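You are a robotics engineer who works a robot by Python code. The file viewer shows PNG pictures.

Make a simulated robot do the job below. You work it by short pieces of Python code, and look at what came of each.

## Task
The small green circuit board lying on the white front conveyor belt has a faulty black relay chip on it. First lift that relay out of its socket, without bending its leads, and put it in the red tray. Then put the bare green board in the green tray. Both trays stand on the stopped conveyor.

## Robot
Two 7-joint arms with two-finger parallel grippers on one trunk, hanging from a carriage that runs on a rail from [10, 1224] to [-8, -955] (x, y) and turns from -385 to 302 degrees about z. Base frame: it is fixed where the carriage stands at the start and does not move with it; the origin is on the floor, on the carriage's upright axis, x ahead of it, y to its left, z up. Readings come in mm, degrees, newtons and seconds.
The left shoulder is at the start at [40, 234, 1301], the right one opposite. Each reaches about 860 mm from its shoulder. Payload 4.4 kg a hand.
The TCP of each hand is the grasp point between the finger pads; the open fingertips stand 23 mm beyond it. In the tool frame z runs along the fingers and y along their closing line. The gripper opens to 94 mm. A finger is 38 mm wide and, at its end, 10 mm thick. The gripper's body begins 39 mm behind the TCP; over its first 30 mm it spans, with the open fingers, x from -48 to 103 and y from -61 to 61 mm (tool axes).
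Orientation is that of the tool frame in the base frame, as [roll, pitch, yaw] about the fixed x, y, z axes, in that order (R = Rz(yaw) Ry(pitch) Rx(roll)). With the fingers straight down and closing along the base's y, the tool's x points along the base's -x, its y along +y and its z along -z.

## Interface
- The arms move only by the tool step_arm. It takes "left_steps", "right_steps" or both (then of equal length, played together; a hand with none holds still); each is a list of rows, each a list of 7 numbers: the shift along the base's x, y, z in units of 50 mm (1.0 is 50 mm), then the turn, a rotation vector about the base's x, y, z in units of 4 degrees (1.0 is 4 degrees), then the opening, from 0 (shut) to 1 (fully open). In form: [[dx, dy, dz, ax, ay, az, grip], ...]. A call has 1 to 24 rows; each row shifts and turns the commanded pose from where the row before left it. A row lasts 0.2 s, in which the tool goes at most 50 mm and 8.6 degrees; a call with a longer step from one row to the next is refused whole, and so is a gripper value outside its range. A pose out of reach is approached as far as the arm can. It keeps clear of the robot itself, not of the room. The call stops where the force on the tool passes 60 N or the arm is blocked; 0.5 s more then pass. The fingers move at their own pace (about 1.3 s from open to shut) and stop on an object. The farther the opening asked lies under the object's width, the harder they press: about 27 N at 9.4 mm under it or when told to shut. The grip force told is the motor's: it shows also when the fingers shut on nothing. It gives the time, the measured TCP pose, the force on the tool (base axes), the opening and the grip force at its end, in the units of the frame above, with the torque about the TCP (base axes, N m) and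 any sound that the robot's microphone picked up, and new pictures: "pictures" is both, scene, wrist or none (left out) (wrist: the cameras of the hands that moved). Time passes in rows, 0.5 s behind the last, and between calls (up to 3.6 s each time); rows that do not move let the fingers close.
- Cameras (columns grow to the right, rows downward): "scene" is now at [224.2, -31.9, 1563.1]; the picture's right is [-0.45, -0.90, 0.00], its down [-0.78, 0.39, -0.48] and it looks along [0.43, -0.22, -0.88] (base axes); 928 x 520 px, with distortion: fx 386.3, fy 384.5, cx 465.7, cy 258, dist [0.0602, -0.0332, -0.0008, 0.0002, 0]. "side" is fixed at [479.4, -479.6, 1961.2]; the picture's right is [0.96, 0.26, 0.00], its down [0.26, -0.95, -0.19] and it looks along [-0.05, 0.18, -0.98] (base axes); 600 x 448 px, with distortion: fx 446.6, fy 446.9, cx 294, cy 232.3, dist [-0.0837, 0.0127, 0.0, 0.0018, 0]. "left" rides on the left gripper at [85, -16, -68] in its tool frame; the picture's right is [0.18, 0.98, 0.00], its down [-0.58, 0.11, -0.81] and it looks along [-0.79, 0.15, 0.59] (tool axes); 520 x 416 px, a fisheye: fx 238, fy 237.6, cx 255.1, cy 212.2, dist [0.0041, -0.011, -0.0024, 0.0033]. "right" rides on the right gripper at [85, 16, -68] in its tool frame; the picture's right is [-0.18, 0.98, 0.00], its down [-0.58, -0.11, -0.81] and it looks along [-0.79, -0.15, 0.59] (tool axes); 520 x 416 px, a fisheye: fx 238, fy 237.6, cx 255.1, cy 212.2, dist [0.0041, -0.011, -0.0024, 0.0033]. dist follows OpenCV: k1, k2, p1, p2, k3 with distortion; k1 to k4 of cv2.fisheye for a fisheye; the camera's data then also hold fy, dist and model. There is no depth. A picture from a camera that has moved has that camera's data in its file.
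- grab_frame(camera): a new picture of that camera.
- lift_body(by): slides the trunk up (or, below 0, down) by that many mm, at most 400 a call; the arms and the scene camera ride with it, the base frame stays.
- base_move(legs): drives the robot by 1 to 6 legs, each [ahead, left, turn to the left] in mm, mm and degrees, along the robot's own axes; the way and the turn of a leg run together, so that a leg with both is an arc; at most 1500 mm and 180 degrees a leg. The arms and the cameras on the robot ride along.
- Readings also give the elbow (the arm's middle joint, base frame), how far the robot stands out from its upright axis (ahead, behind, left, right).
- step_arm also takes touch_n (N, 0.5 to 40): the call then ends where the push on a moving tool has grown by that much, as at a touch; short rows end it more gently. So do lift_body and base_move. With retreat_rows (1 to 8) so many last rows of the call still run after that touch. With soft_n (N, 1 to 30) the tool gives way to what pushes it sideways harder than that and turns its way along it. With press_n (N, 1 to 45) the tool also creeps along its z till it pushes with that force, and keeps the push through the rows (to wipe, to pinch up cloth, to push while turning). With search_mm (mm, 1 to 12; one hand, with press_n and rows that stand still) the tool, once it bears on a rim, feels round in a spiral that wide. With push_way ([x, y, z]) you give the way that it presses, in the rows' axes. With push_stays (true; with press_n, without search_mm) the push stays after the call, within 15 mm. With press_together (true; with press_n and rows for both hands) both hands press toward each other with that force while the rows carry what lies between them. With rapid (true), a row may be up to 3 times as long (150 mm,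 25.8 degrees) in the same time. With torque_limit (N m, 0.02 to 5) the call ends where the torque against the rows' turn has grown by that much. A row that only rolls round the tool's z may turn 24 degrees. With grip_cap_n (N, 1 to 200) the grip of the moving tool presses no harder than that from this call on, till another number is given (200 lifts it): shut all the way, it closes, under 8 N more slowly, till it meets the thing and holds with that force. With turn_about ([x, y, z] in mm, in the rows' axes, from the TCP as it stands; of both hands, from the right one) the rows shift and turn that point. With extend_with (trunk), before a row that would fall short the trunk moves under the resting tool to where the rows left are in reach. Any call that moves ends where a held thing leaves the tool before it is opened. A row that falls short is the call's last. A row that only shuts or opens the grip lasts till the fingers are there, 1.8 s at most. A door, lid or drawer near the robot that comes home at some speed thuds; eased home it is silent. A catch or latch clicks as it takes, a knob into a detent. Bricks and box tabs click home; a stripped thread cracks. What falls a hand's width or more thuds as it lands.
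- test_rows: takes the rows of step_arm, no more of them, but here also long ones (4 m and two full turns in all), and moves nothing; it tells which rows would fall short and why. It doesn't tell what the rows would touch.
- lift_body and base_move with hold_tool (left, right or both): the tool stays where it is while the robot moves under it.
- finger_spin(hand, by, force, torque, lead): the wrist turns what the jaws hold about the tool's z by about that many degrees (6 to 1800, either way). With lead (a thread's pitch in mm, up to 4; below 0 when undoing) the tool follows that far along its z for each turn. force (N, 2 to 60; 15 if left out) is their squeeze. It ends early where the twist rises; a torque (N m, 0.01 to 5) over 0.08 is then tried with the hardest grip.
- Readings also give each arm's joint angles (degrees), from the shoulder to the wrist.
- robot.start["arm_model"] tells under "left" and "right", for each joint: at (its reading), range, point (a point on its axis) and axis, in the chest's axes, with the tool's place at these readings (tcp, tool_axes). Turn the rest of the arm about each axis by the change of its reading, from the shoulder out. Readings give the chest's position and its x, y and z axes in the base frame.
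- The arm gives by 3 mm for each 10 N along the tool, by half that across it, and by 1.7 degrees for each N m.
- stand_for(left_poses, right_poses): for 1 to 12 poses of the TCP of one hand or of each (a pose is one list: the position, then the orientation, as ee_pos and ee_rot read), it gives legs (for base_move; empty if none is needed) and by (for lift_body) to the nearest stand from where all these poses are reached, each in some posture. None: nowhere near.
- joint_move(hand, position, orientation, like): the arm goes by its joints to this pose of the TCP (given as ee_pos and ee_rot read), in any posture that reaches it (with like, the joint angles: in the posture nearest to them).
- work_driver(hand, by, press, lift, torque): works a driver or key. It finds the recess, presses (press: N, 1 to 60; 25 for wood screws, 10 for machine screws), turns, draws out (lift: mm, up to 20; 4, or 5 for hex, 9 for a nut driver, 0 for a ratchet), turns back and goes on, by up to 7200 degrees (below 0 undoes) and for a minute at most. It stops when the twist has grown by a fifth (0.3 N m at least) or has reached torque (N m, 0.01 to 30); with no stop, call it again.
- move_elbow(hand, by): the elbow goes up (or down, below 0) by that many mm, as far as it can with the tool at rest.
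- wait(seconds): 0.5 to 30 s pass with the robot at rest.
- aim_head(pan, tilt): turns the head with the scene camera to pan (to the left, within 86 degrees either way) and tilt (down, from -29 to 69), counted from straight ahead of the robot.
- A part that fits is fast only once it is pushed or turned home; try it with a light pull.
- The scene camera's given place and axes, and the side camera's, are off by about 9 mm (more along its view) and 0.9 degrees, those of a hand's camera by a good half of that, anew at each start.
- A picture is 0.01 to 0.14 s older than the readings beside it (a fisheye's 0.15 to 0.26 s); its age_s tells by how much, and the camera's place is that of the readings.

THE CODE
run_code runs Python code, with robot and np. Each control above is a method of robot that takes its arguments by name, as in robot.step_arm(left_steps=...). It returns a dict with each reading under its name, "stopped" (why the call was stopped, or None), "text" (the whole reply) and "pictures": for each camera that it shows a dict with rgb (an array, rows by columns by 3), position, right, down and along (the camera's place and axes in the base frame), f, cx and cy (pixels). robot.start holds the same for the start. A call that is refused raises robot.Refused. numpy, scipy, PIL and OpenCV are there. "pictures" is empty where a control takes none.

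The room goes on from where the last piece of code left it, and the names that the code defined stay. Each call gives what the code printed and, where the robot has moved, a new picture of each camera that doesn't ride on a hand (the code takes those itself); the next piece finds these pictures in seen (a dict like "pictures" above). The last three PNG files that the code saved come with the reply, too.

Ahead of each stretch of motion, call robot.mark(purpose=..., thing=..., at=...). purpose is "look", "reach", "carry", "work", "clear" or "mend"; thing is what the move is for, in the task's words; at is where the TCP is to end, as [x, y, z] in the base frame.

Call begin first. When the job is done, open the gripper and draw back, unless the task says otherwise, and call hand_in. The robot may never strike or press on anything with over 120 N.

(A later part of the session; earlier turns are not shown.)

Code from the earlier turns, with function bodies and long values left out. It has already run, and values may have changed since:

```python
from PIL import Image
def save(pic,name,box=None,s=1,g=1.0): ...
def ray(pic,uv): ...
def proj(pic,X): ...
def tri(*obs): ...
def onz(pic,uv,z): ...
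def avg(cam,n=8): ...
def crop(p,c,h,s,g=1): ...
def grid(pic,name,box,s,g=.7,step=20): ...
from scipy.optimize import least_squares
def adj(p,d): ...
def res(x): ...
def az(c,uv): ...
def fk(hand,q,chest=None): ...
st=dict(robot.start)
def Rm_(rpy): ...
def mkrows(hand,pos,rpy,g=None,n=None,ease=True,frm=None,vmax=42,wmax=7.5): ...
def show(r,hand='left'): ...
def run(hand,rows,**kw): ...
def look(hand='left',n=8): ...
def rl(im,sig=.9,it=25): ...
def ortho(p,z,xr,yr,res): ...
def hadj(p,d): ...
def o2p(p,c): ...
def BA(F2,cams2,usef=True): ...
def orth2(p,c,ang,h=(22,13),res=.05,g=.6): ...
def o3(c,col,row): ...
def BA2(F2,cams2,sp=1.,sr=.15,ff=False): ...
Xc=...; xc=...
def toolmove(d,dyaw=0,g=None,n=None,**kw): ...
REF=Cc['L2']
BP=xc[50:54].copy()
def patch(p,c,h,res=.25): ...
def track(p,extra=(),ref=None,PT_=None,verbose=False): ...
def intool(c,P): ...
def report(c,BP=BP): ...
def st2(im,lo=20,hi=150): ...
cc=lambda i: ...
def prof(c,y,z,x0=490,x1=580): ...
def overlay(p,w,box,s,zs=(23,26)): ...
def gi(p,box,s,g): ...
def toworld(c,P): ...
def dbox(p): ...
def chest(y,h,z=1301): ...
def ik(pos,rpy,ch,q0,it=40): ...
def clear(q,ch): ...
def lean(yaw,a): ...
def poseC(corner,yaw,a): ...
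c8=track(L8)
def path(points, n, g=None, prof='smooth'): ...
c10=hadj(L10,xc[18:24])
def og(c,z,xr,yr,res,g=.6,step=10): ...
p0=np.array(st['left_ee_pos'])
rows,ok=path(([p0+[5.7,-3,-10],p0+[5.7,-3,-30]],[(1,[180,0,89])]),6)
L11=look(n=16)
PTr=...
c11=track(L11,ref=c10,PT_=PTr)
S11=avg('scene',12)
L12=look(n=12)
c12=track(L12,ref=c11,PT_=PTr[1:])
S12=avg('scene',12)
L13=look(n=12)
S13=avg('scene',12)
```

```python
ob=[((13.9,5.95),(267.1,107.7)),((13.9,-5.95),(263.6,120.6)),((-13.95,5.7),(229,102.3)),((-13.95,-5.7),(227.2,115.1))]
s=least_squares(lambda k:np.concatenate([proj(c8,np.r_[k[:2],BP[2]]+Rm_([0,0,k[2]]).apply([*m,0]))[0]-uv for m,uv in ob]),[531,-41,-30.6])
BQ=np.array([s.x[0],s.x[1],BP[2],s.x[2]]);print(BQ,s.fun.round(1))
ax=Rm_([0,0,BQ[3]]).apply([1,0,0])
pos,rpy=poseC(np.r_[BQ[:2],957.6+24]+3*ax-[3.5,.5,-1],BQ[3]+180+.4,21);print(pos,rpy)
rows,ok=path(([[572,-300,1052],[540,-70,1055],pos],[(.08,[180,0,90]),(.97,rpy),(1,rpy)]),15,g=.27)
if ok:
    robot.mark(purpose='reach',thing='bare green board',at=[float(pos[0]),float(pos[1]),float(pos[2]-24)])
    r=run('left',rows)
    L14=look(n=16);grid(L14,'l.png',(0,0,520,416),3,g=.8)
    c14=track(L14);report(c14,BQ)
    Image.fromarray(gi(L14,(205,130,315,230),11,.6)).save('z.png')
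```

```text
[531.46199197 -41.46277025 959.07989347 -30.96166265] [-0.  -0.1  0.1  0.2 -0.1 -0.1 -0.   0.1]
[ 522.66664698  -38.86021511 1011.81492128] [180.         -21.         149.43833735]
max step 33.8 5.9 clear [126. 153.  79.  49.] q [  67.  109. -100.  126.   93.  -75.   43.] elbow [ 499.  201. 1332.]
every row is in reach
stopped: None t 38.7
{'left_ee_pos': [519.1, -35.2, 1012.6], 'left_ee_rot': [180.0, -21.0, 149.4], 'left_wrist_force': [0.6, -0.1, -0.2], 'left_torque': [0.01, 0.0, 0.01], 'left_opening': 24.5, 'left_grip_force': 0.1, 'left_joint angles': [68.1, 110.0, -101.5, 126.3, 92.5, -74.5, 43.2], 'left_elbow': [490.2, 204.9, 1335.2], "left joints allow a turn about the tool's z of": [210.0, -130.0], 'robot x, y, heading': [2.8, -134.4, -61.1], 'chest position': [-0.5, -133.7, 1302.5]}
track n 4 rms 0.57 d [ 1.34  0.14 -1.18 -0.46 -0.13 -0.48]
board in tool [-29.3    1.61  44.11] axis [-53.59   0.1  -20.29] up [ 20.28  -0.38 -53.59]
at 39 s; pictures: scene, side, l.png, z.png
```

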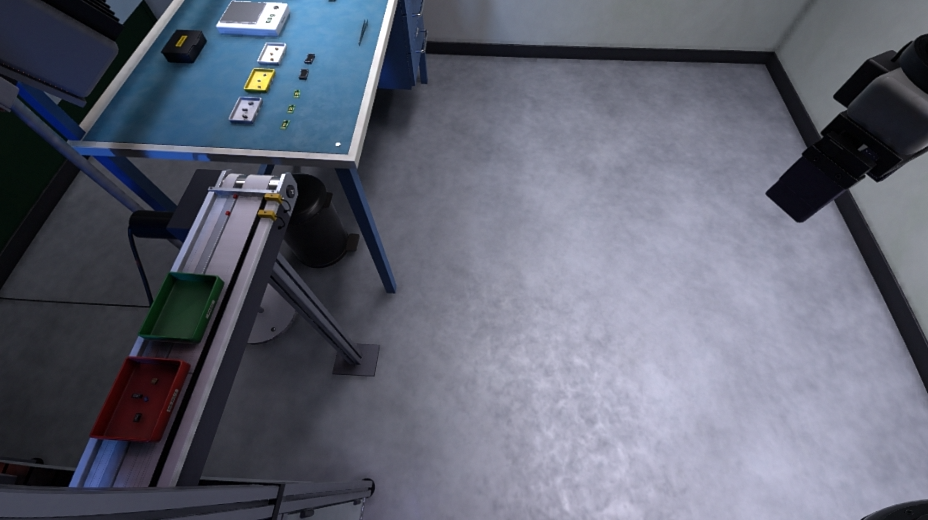

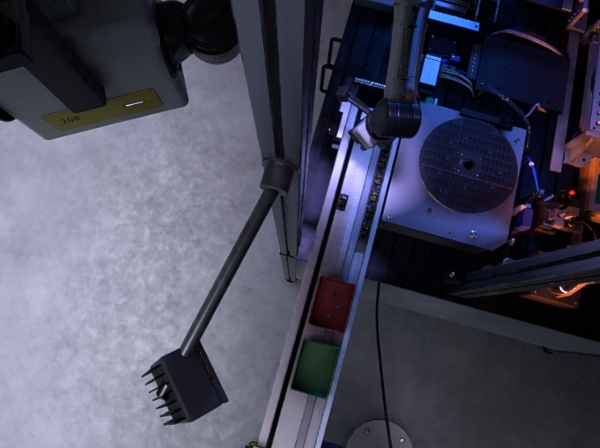

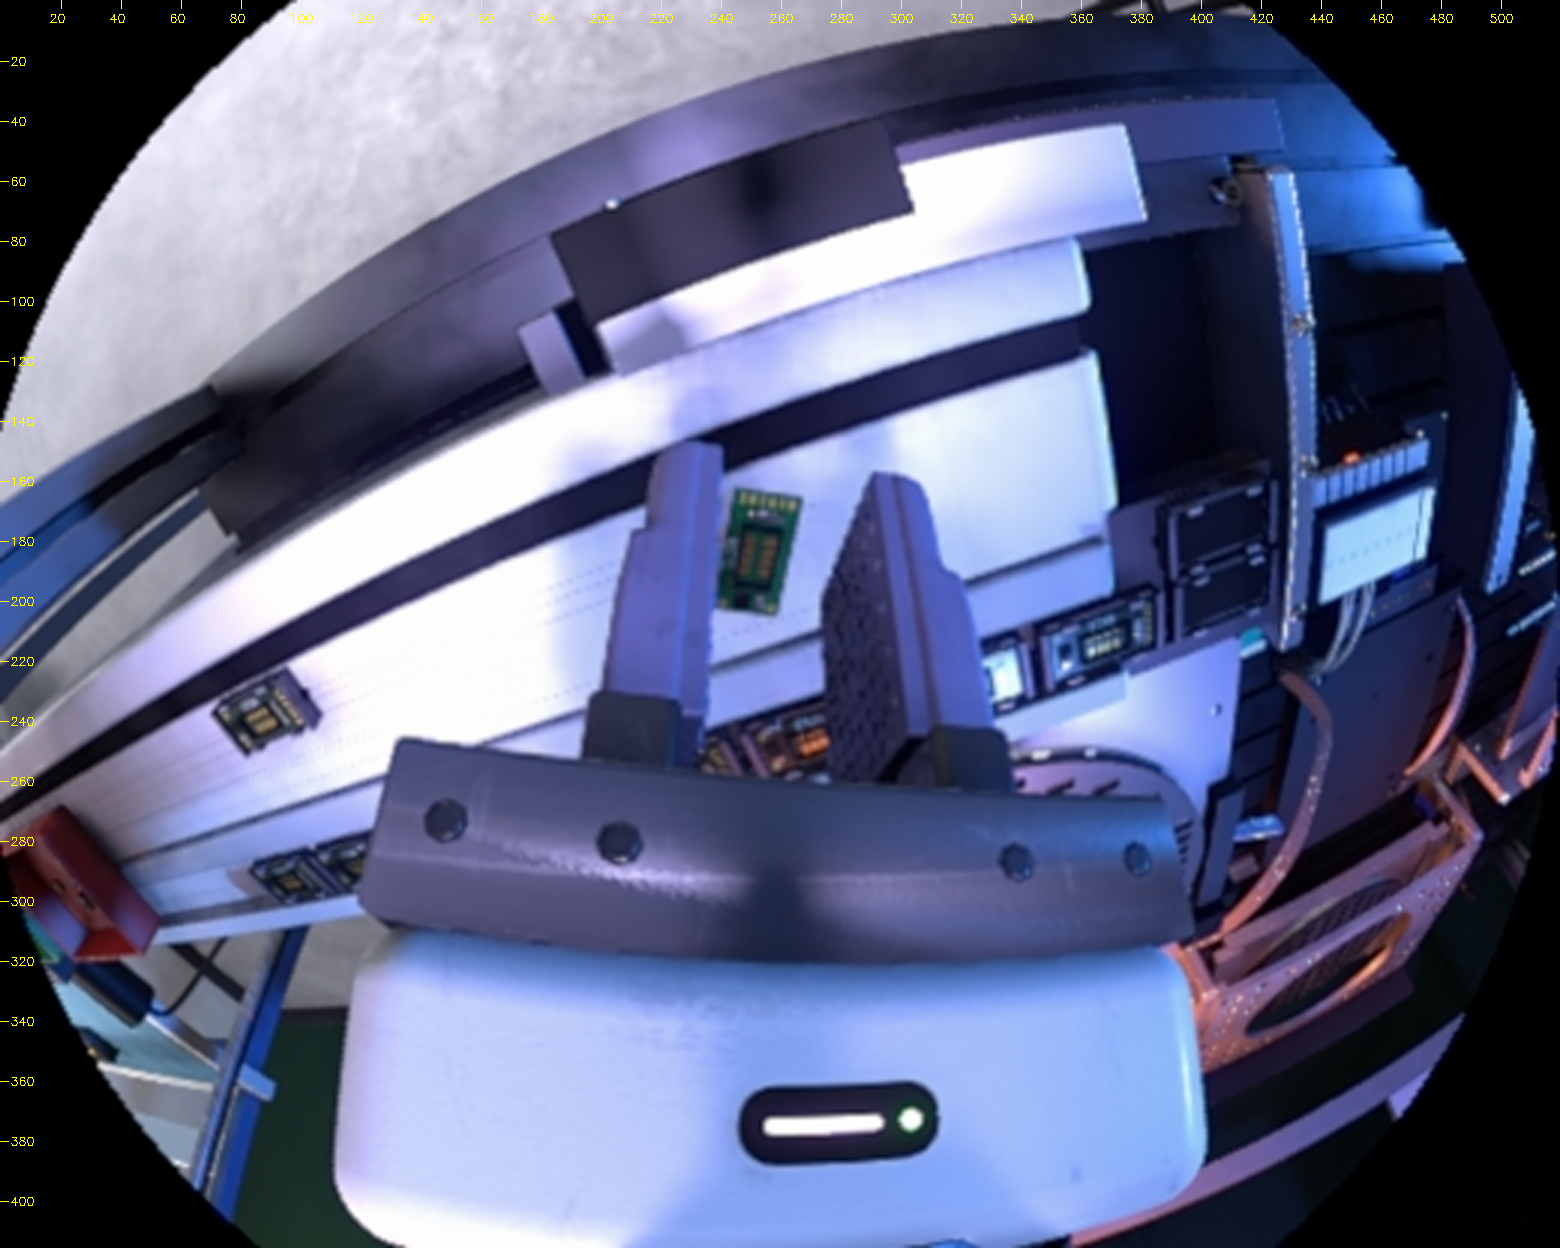

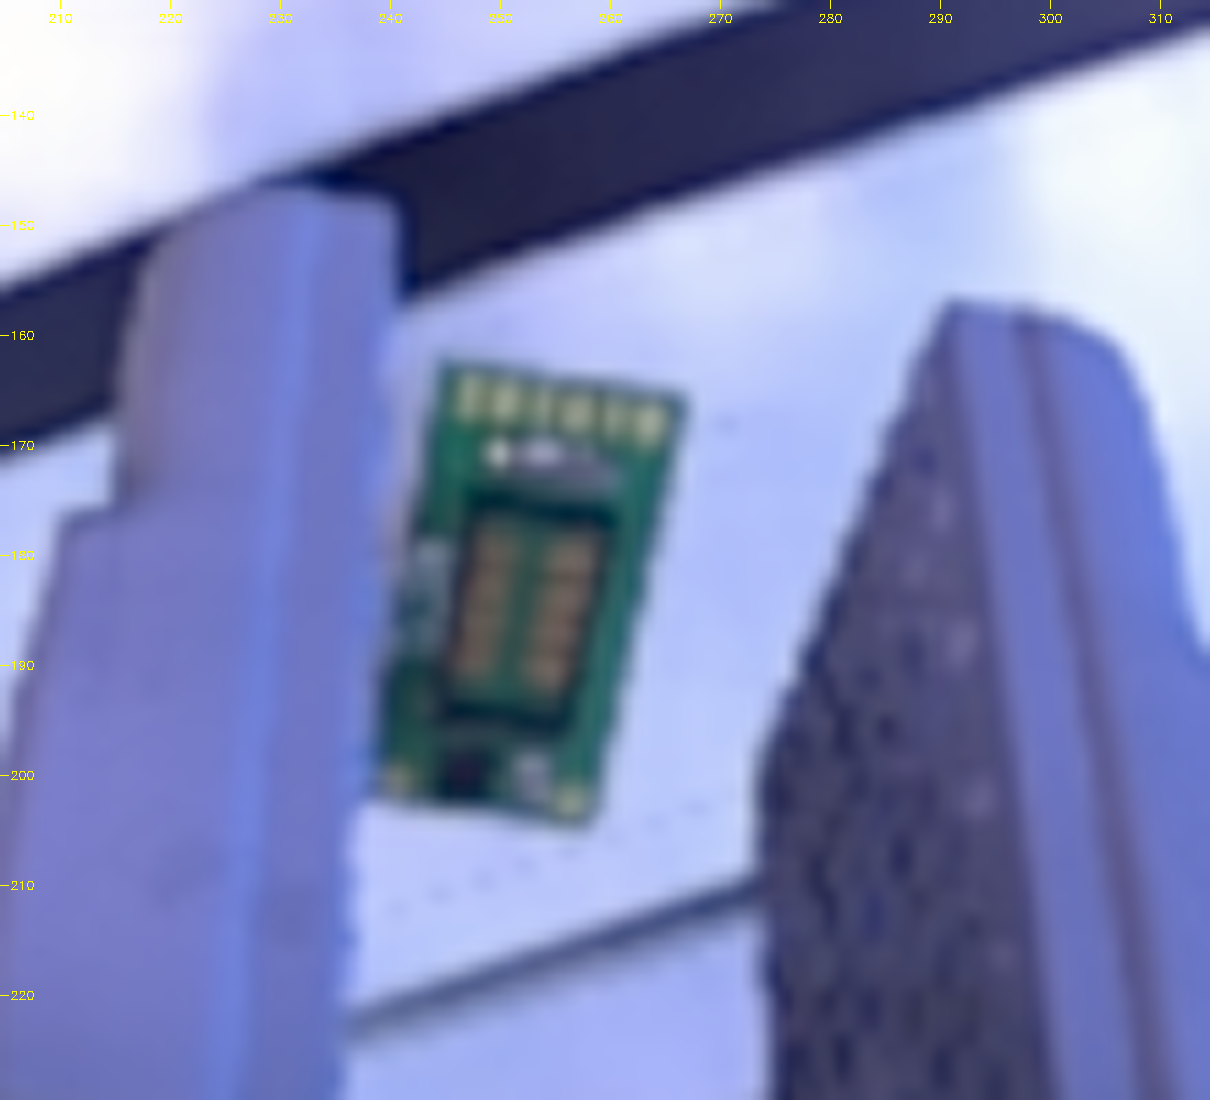

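```python
W=lambda m:BQ[:3]+Rm_([0,0,BQ[3]]).apply([*m,0])
obs=[(W((13.9,5.95)),(256.3,202.2),.25),(W((13.9,-5.95)),(240.7,200.4),.25),(W((-13.95,5.7)),(263.6,167.9),.25),(W((-13.95,-5.7)),(247.3,165.5),.25),(W((0,0)),(251.8,185.3),.3),
(Xc['lp1'],(1126/3-.5,123/3-.5),.7),(Xc['lp2'],(1148/3-.5,218/3-.5),.7),(Xc['bc'],(914/3-.5,212/3-.5),.7),(Xc['k1'],(886/3-.5,116/3-.5),.7),(Xc['k2'],(551/3-.5,236/3-.5),.7),(Xc['k3'],(594/3-.5,325/3-.5),.7),(Xc['sb'],(1302/3-.5,323/3-.5),.8),(Xc['ph'],(1217/3-.5,709/3-.5),.6),(Xc['led'],(1352/3-.5,457/3-.5),.8),(Xc['ob2'],(261/3-.5,719/3-.5),.6),(cc(7),(1103/3-.5,641/3-.5),.5),(cc(0),(290/3-.5,881/3-.5),.6)]
c0=hadj(L14,xc[18:24]);c0['f']=REF['f'];c0['fy']=REF['fy']
f=lambda d:np.r_[np.concatenate([(proj(adj(c0,d),X)[0]-uv)/s_ for X,uv,s_ in obs]),d[:3]/3,d[3:]/.5]
s=least_squares(f,np.zeros(6),loss='soft_l1');print(s.x.round(2),s.fun.round(1));c14=adj(c0,s.x);report(c14,BQ)
def fingers(c,w):
    P=toworld(c,[[-21,.4,25],[-21,.4-w/2,25],[-21,.4+w/2,25]])
    Q=Rm_([0,0,-BQ[3]]).apply(P-BQ[:3]);print('low corners in board frame (mid, left, right)',Q.round(2).tolist());return Q
Q=fingers(c14,24.5)
PT2=[Xc[n] for n in('lp1','lp2','bc','k1','k2','k3','sb','ob2','ph','led')]+[cc(7),cc(7)+[0,42,0],cc(7)+[-22,42,0],np.array([509,48,959.])]
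```

```text
[ 1.33 -0.58 -1.86 -0.2  -0.21 -0.36] [ 0.8  0.5 -0.7 -0.3  0.1 -0.5 -0.5 -0.5  0.2 -2.4  0.2 -0.5  0.6  1.1
  0.7  0.8 -1.3  0.4 -0.4  0.  -0.5  0.1 -0.8  2.6 -0.8  0.2 -0.5  0.5
  0.4  1.   1.1  1.3  0.8  0.6  0.4 -0.2 -0.6 -0.4 -0.4 -0.7]
board in tool [-28.91   1.4   43.54] axis [-5.357e+01 -3.000e-02 -2.034e+01] up [ 20.34  -0.13 -53.57]
low corners in board frame (mid, left, right) [[-0.82, -0.95, 20.14], [-0.81, -13.2, 20.17], [-0.82, 11.3, 20.11]]
at 39 s; pictures: none, as the robot has not moved
```

```python
dxy=Rm_([0,0,BQ[3]]).apply([3.3,1.0,0])
rows=[[dxy[0]*a/50,dxy[1]*a/50,-d/50,0,0,0,.27] for a,d in((.25,3),(.4,4.6),(.3,4.6),(.05,3.6),(0,2.2),(0,1.4),(0,1),(0,.9),(0,.8),(0,.7),(0,.6))]
r=run('left',rows,touch_n=2)
L15=look(n=16);c15=track(L15,ref=c14,PT_=PT2,extra=[W((-8,0))]);Q=fingers(c15,24.5)
Image.fromarray(gi(L15,(205,130,315,240),10,.7)).save('z.png')
```

```text
stopped: stopped in row 11 (left hand): the force on the tool changed by as much as was asked; the commanded pose now lies on the row's line, as far along as the tool got t 41.5
{'left_ee_pos': [522.4, -38.9, 989.2], 'left_ee_rot': [180.0, -21.0, 149.4], 'left_wrist_force': [0.7, -0.1, 0.9], 'left_torque': [-0.02, 0.02, 0.01], 'left_opening': 24.5, 'left_grip_force': 0.1, 'left_joint angles': [66.8, 107.4, -103.8, 124.2, 91.2, -71.1, 43.4], 'left_elbow': [506.4, 192.6, 1327.8], "left joints allow a turn about the tool's z of": [210.0, -120.0], 'robot x, y, heading': [2.8, -134.3, -61.1], 'chest position': [-0.5, -133.6, 1302.4]}
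track n 15 rms 0.38 d [ 0.51 -1.   -1.19 -0.18 -0.21 -0.56]
low corners in board frame (mid, left, right) [[2.39, -1.66, -2.03], [2.37, -13.91, -1.98], [2.41, 10.59, -2.07]]
at 41 s; pictures: scene, side, z.png
```

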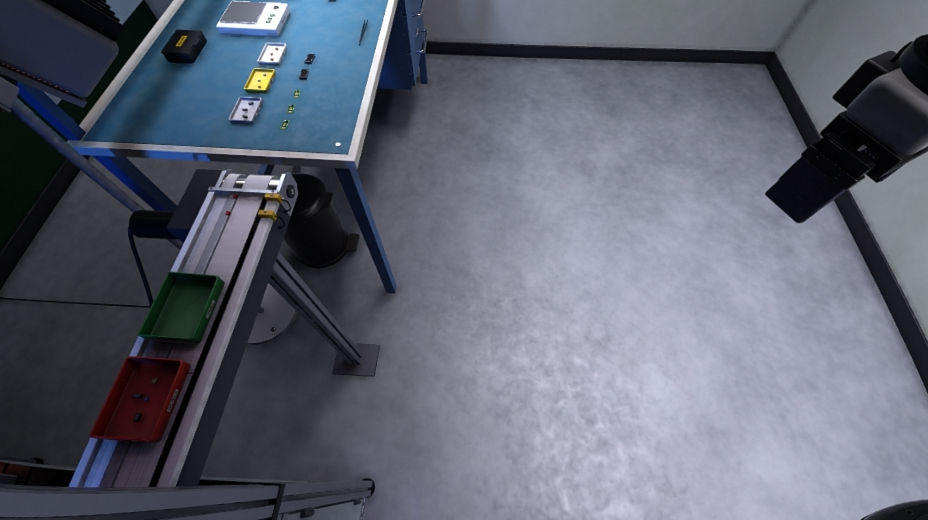

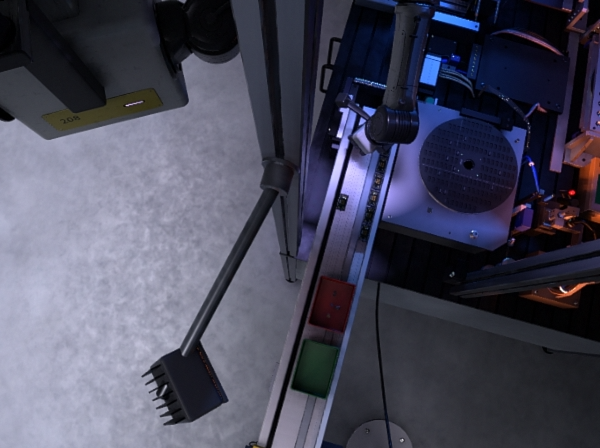

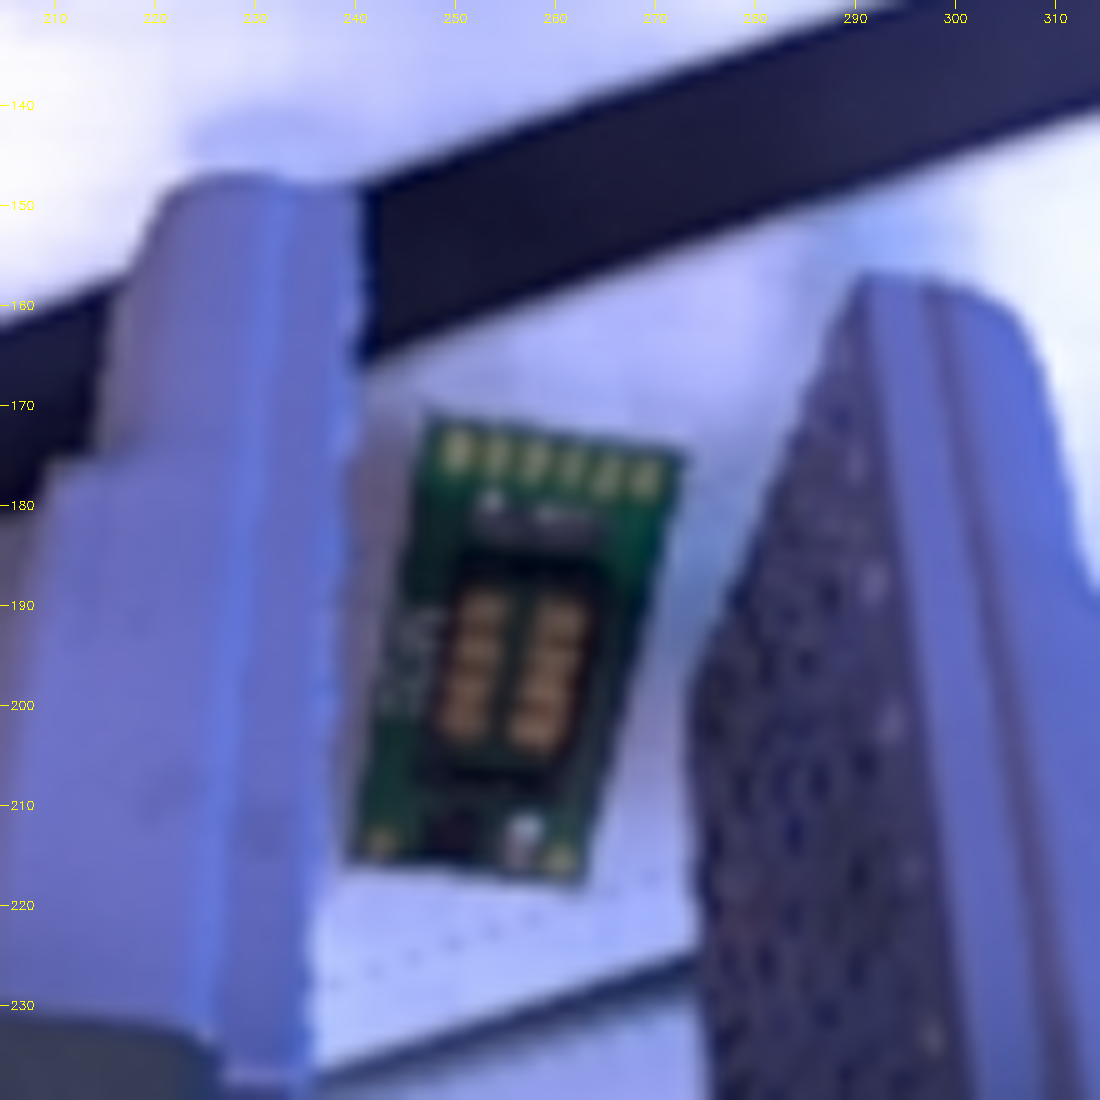

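```python
r=run('left',[[0,0,0,0,0,0,0]],grip_cap_n=7.5)
L16=look(n=12);c16=track(L16,ref=c14,PT_=PT2);Q=fingers(c16,st['left_opening'])
Image.fromarray(gi(L16,(205,130,315,240),10,.7)).save('z.png')
```

```text
stopped: None t 42.6
{'left_ee_pos': [522.4, -38.9, 989.2], 'left_ee_rot': [180.0, -21.0, 149.4], 'left_wrist_force': [-0.4, 0.3, -0.2], 'left_mean force': [-0.03, -0.06, -0.03], 'left_torque': [0.01, -0.01, -0.02], 'left_opening': 15.7, 'left_grip_force': 7.4, 'left_joint angles': [66.8, 107.4, -103.8, 124.2, 91.2, -71.1, 43.4], 'left_elbow': [506.4, 192.6, 1327.8], "left joints allow a turn about the tool's z of": [210.0, -120.0], 'robot x, y, heading': [2.8, -134.3, -61.1], 'chest position': [-0.6, -133.6, 1302.5]}
track n 14 rms 0.39 d [ 0.59 -1.   -1.29 -0.17 -0.18 -0.57]
low corners in board frame (mid, left, right) [[2.41, -1.64, -2.04], [2.39, -9.49, -2.01], [2.42, 6.21, -2.07]]
at 43 s; pictures: scene, side, z.png
```

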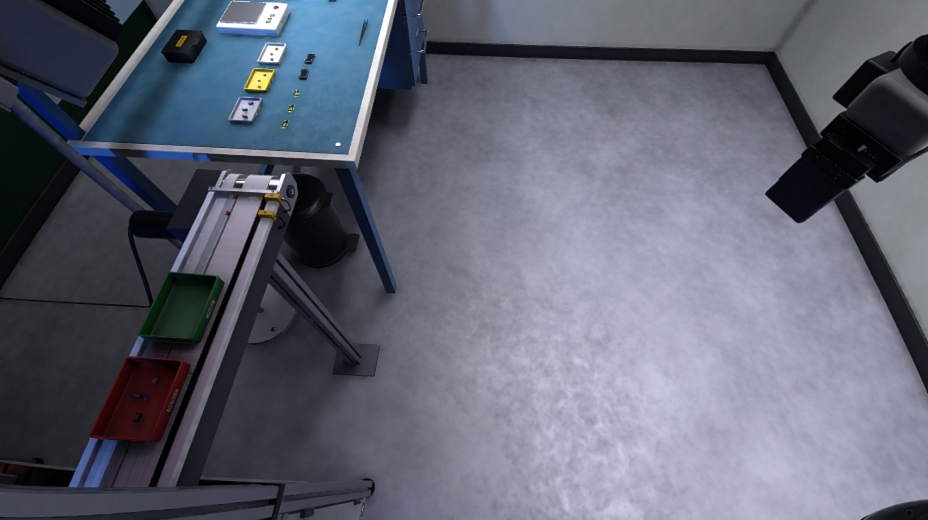

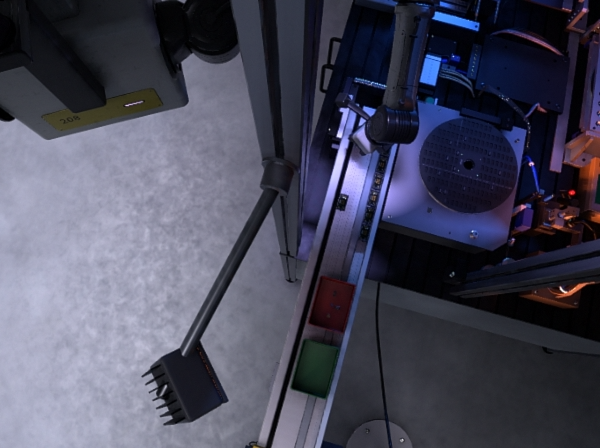

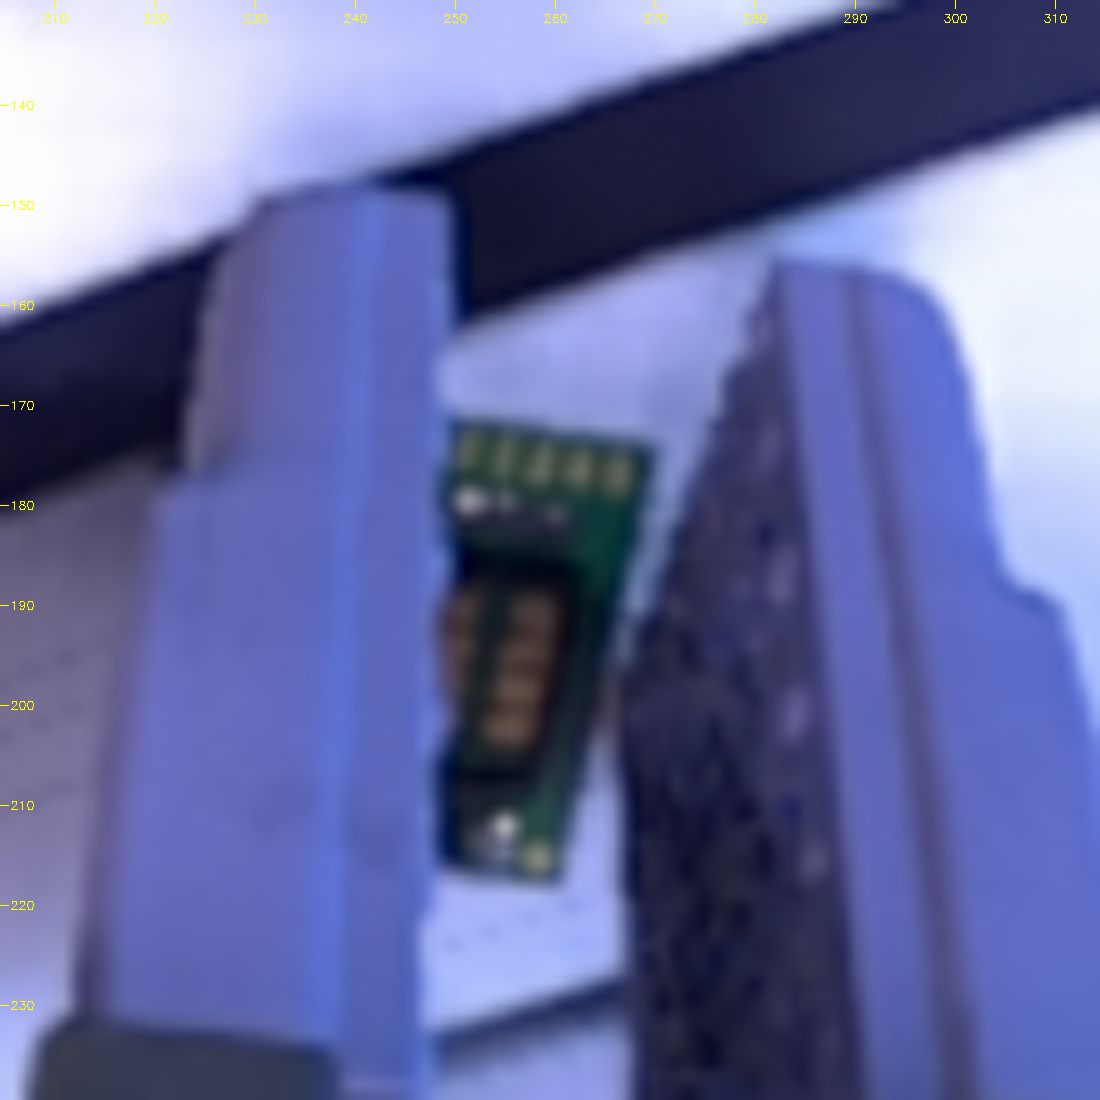

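```python
posG,rpyG=poseC([557.5,-554,966],240,21);print(posG,rpyG)
robot.mark(purpose='carry',thing='bare green board',at=[float(a) for a in posG])
r=run('left',[[dx/50,-dx/50,d/50,0,0,0,0] for dx,d in((0,2),(0,5),(.5,8),(1.5,8),(2,5))])
L17=look(n=12)
Image.fromarray(np.hstack([gi(L16,(215,135,305,235),9,.7),gi(L17,(215,135,305,235),9,.7)])).save('z.png')
p0=np.array(st['left_ee_pos'])
rows,ok=path(([p0+[45,-70,40],[625,-300,1052],[570,-520,1052],posG+[0,0,42]],[(.8,rpyG),(1,rpyG)]),22)
print(np.round(p0+50*np.cumsum(np.array(rows)[:,:3],0)))
```

```text
[ 552.93140134 -561.91304499  995.21492128] [ 180.  -21. -120.]
stopped: None t 44.0
{'left_ee_pos': [526.8, -43.1, 1017.9], 'left_ee_rot': [180.0, -21.0, 149.4], 'left_wrist_force': [0.9, -0.4, 0.2], 'left_torque': [-0.01, -0.02, 0.01], 'left_opening': 15.6, 'left_grip_force': 7.3, 'left_joint angles': [67.5, 109.2, -99.5, 125.5, 93.6, -75.5, 43.2], 'left_elbow': [500.0, 198.8, 1333.4], "left joints allow a turn about the tool's z of": [210.0, -130.0], 'robot x, y, heading': [2.8, -134.3, -61.1], 'chest position': [-0.5, -133.7, 1302.5]}
max step 28.2 6.0 clear [63. 79. 84. 64.] q [ 79.  44. -90.  76.  95. -62. 150.] elbow [ 573. -190. 1246.]
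every row is in reach
[[ 529.  -47. 1020.]
 [ 536.  -59. 1025.]
 [ 545.  -79. 1032.]
 [ 555. -104. 1037.]
 [ 563. -131. 1041.]
 [ 570. -158. 1044.]
 [ 576. -186. 1047.]
 [ 580. -214. 1048.]
 [ 584. -242. 1049.]
 [ 586. -270. 1050.]
 [ 587. -298. 1050.]
 [ 587. -326. 1050.]
 [ 587. -354. 1050.]
 [ 585. -383. 1050.]
 [ 583. -411. 1049.]
 [ 580. -439. 1049.]
 [ 576. -467. 1047.]
 [ 571. -494. 1046.]
 [ 565. -522. 1044.]
 [ 559. -544. 1041.]
 [ 555. -557. 1039.]
 [ 553. -562. 1037.]]
at 44 s; pictures: scene, side, z.png
```

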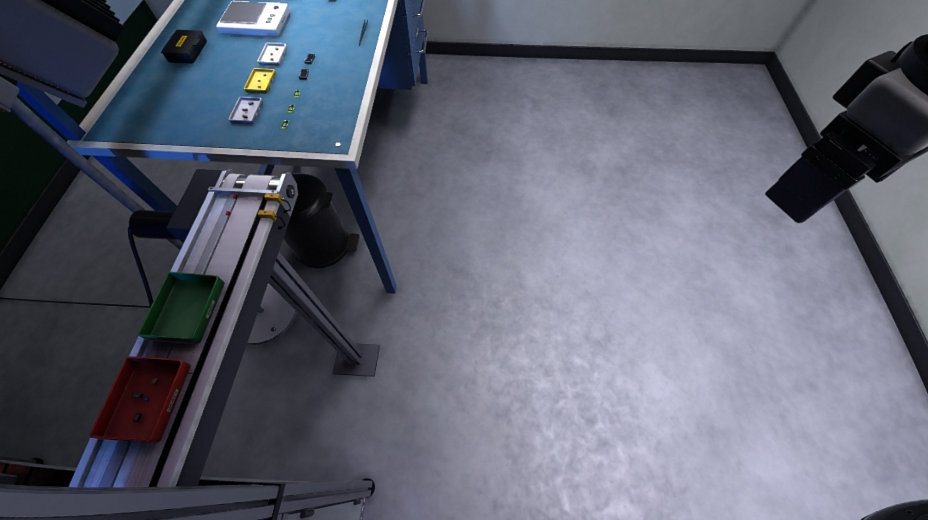

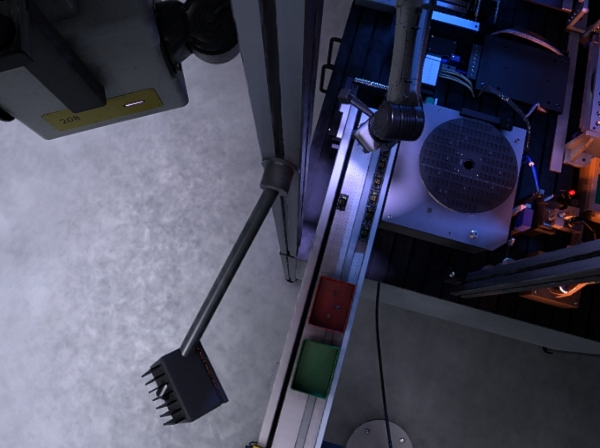

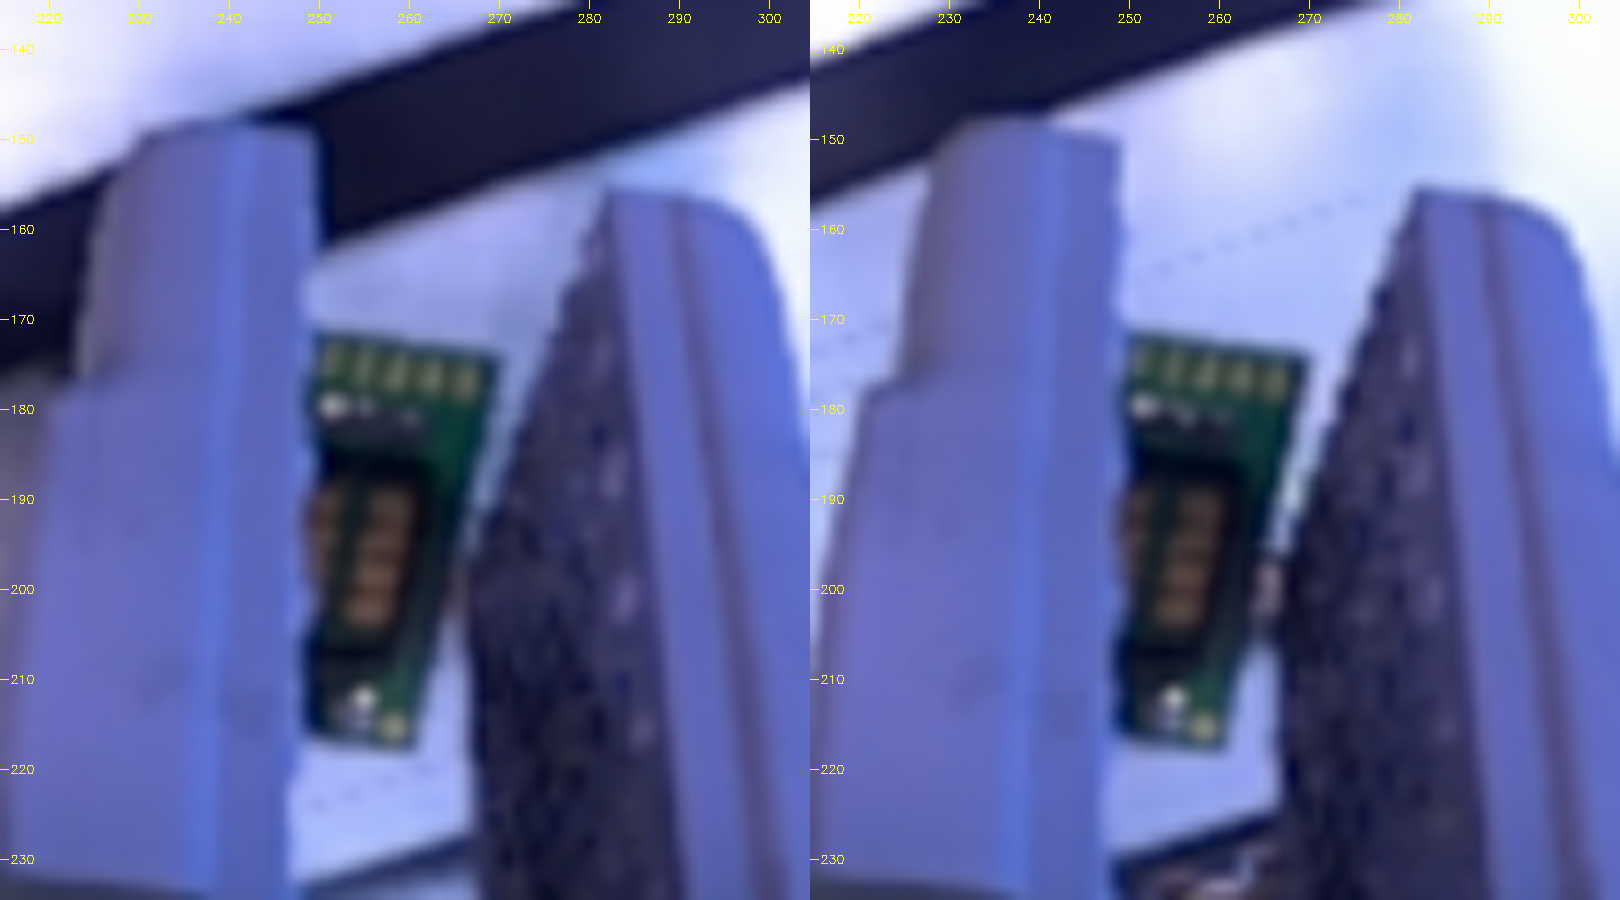

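```python
r=run('left',rows)
L18=look(n=16);S18=avg('scene',10)
c18=hadj(L18,xc[18:24]);print(toworld(c18,[[-21,.4,25],[17,-22,25],[17,23,25],[-21,-22,25],[-21,23,25]]).round(1),c18['position'])
grid(L18,'l.png',(0,0,520,416),2,g=.6)
Image.fromarray(np.hstack([og(c18,966,(485,610),(-645,-500),.17),og(c18,987,(485,610),(-645,-500),.17)])).save('z.png')
ch=(np.array(st['chest position'])+[3.5,0,0],np.array(st['chest axes']).T);print(clear(st['left_joint angles'],ch))
```

```text
stopped: None t 48.8
{'left_ee_pos': [553.8, -561.1, 1038.3], 'left_ee_rot': [179.7, -21.4, -119.9], 'left_wrist_force': [0.0, -0.7, 0.0], 'left_torque': [0.01, 0.01, 0.04], 'left_opening': 15.6, 'left_grip_force': 7.1, 'left_joint angles': [79.0, 44.3, -89.9, 76.0, 95.2, -62.1, 149.6], 'left_elbow': [572.2, -184.9, 1243.9], "left joints allow a turn about the tool's z of": [320.0, -20.0], 'robot x, y, heading': [2.8, -134.3, -61.1], 'chest position': [-2.3, -133.5, 1299.9]}
[[ 558.3 -552.9 1005.6]
 [ 560.  -594.8 1019.3]
 [ 521.1 -572.2 1019.5]
 [ 577.7 -564.1 1005.5]
 [ 538.8 -541.6 1005.7]] [ 540.66565081 -624.76450906 1136.18745527]
[ 65.245076    80.55530247  84.67263871 164.71758864]
at 49 s; pictures: scene, side, l.png, z.png
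```

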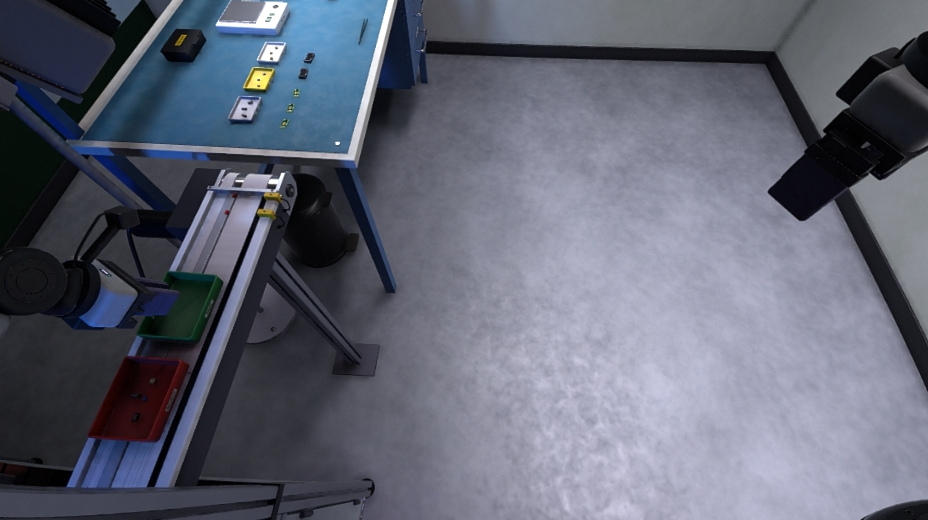

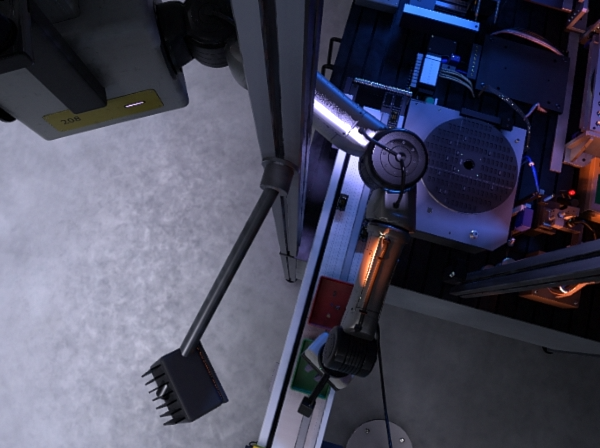

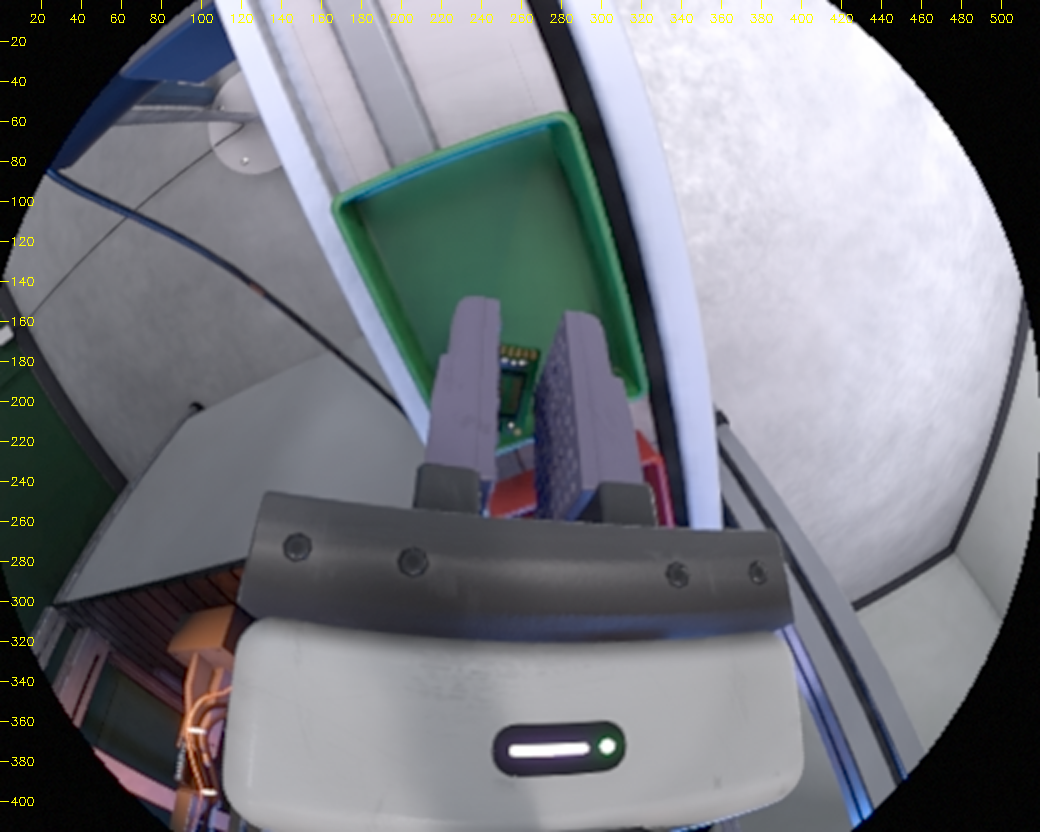

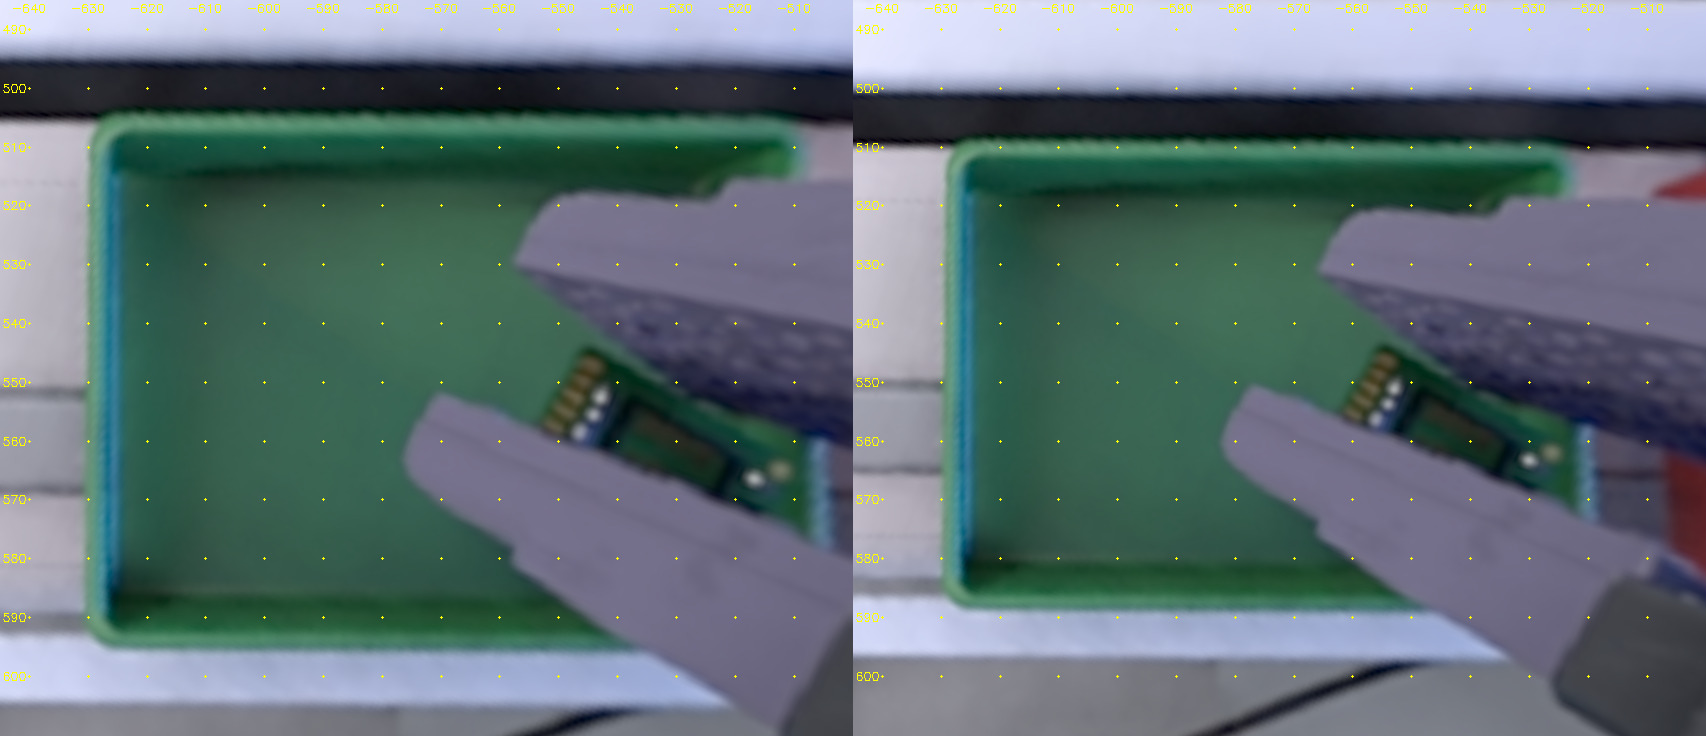

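```python
seq=[(.1,3),(.2,4.7),(.25,4.7),(.25,4.7),(.2,4.7),(0,4.8),(0,4),(0,3),(0,2),(0,1.4),(0,1),(0,.9),(0,.8),(0,.7),(0,.6)]
print(sum(d for a,d in seq))
r=run('left',[[-4.5*a/50,-4*a/50,-d/50,0,0,0,0] for a,d in seq],touch_n=2)
L19=look(n=12);S19=avg('scene',10)
PTg=[np.array(p,float) for p in([511,-627,987],[586.5,-627,987],[511,-524,987],[552,-634,961],[569,-634,961])]
c19=track(L19,ref=c18,PT_=PTg[:3]);print(toworld(c19,[-21,.4,25]),toworld(hadj(L19,xc[18:24]),[-21,.4,25]))
Image.fromarray(np.hstack([gi(L19,(140,40,360,260),4,.6),gi(S19,(120,250,230,360),8,.55)])).save('s.png')
```

```text
41.0
stopped: None t 52.0
{'left_ee_pos': [548.7, -564.1, 997.7], 'left_ee_rot': [179.8, -21.4, -119.9], 'left_wrist_force': [-0.2, 0.4, 1.6], 'left_torque': [0.01, -0.01, -0.01], 'left_opening': 15.7, 'left_grip_force': 7.5, 'left_joint angles': [75.7, 42.2, -91.3, 73.1, 94.5, -58.0, 148.2], 'left_elbow': [561.5, -197.5, 1228.1], "left joints allow a turn about the tool's z of": [320.0, -20.0], 'robot x, y, heading': [2.8, -134.3, -61.1], 'chest position': [-1.1, -134.8, 1301.9]}
track n 3 rms 0.38 d [-0.2  -1.48  0.76 -0.66 -0.12 -0.01]
[[ 552.86125802 -560.42633142  965.50316903]] [[ 552.78154698 -557.42537163  965.5311135 ]]
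at 52 s; pictures: scene, side, s.png
```

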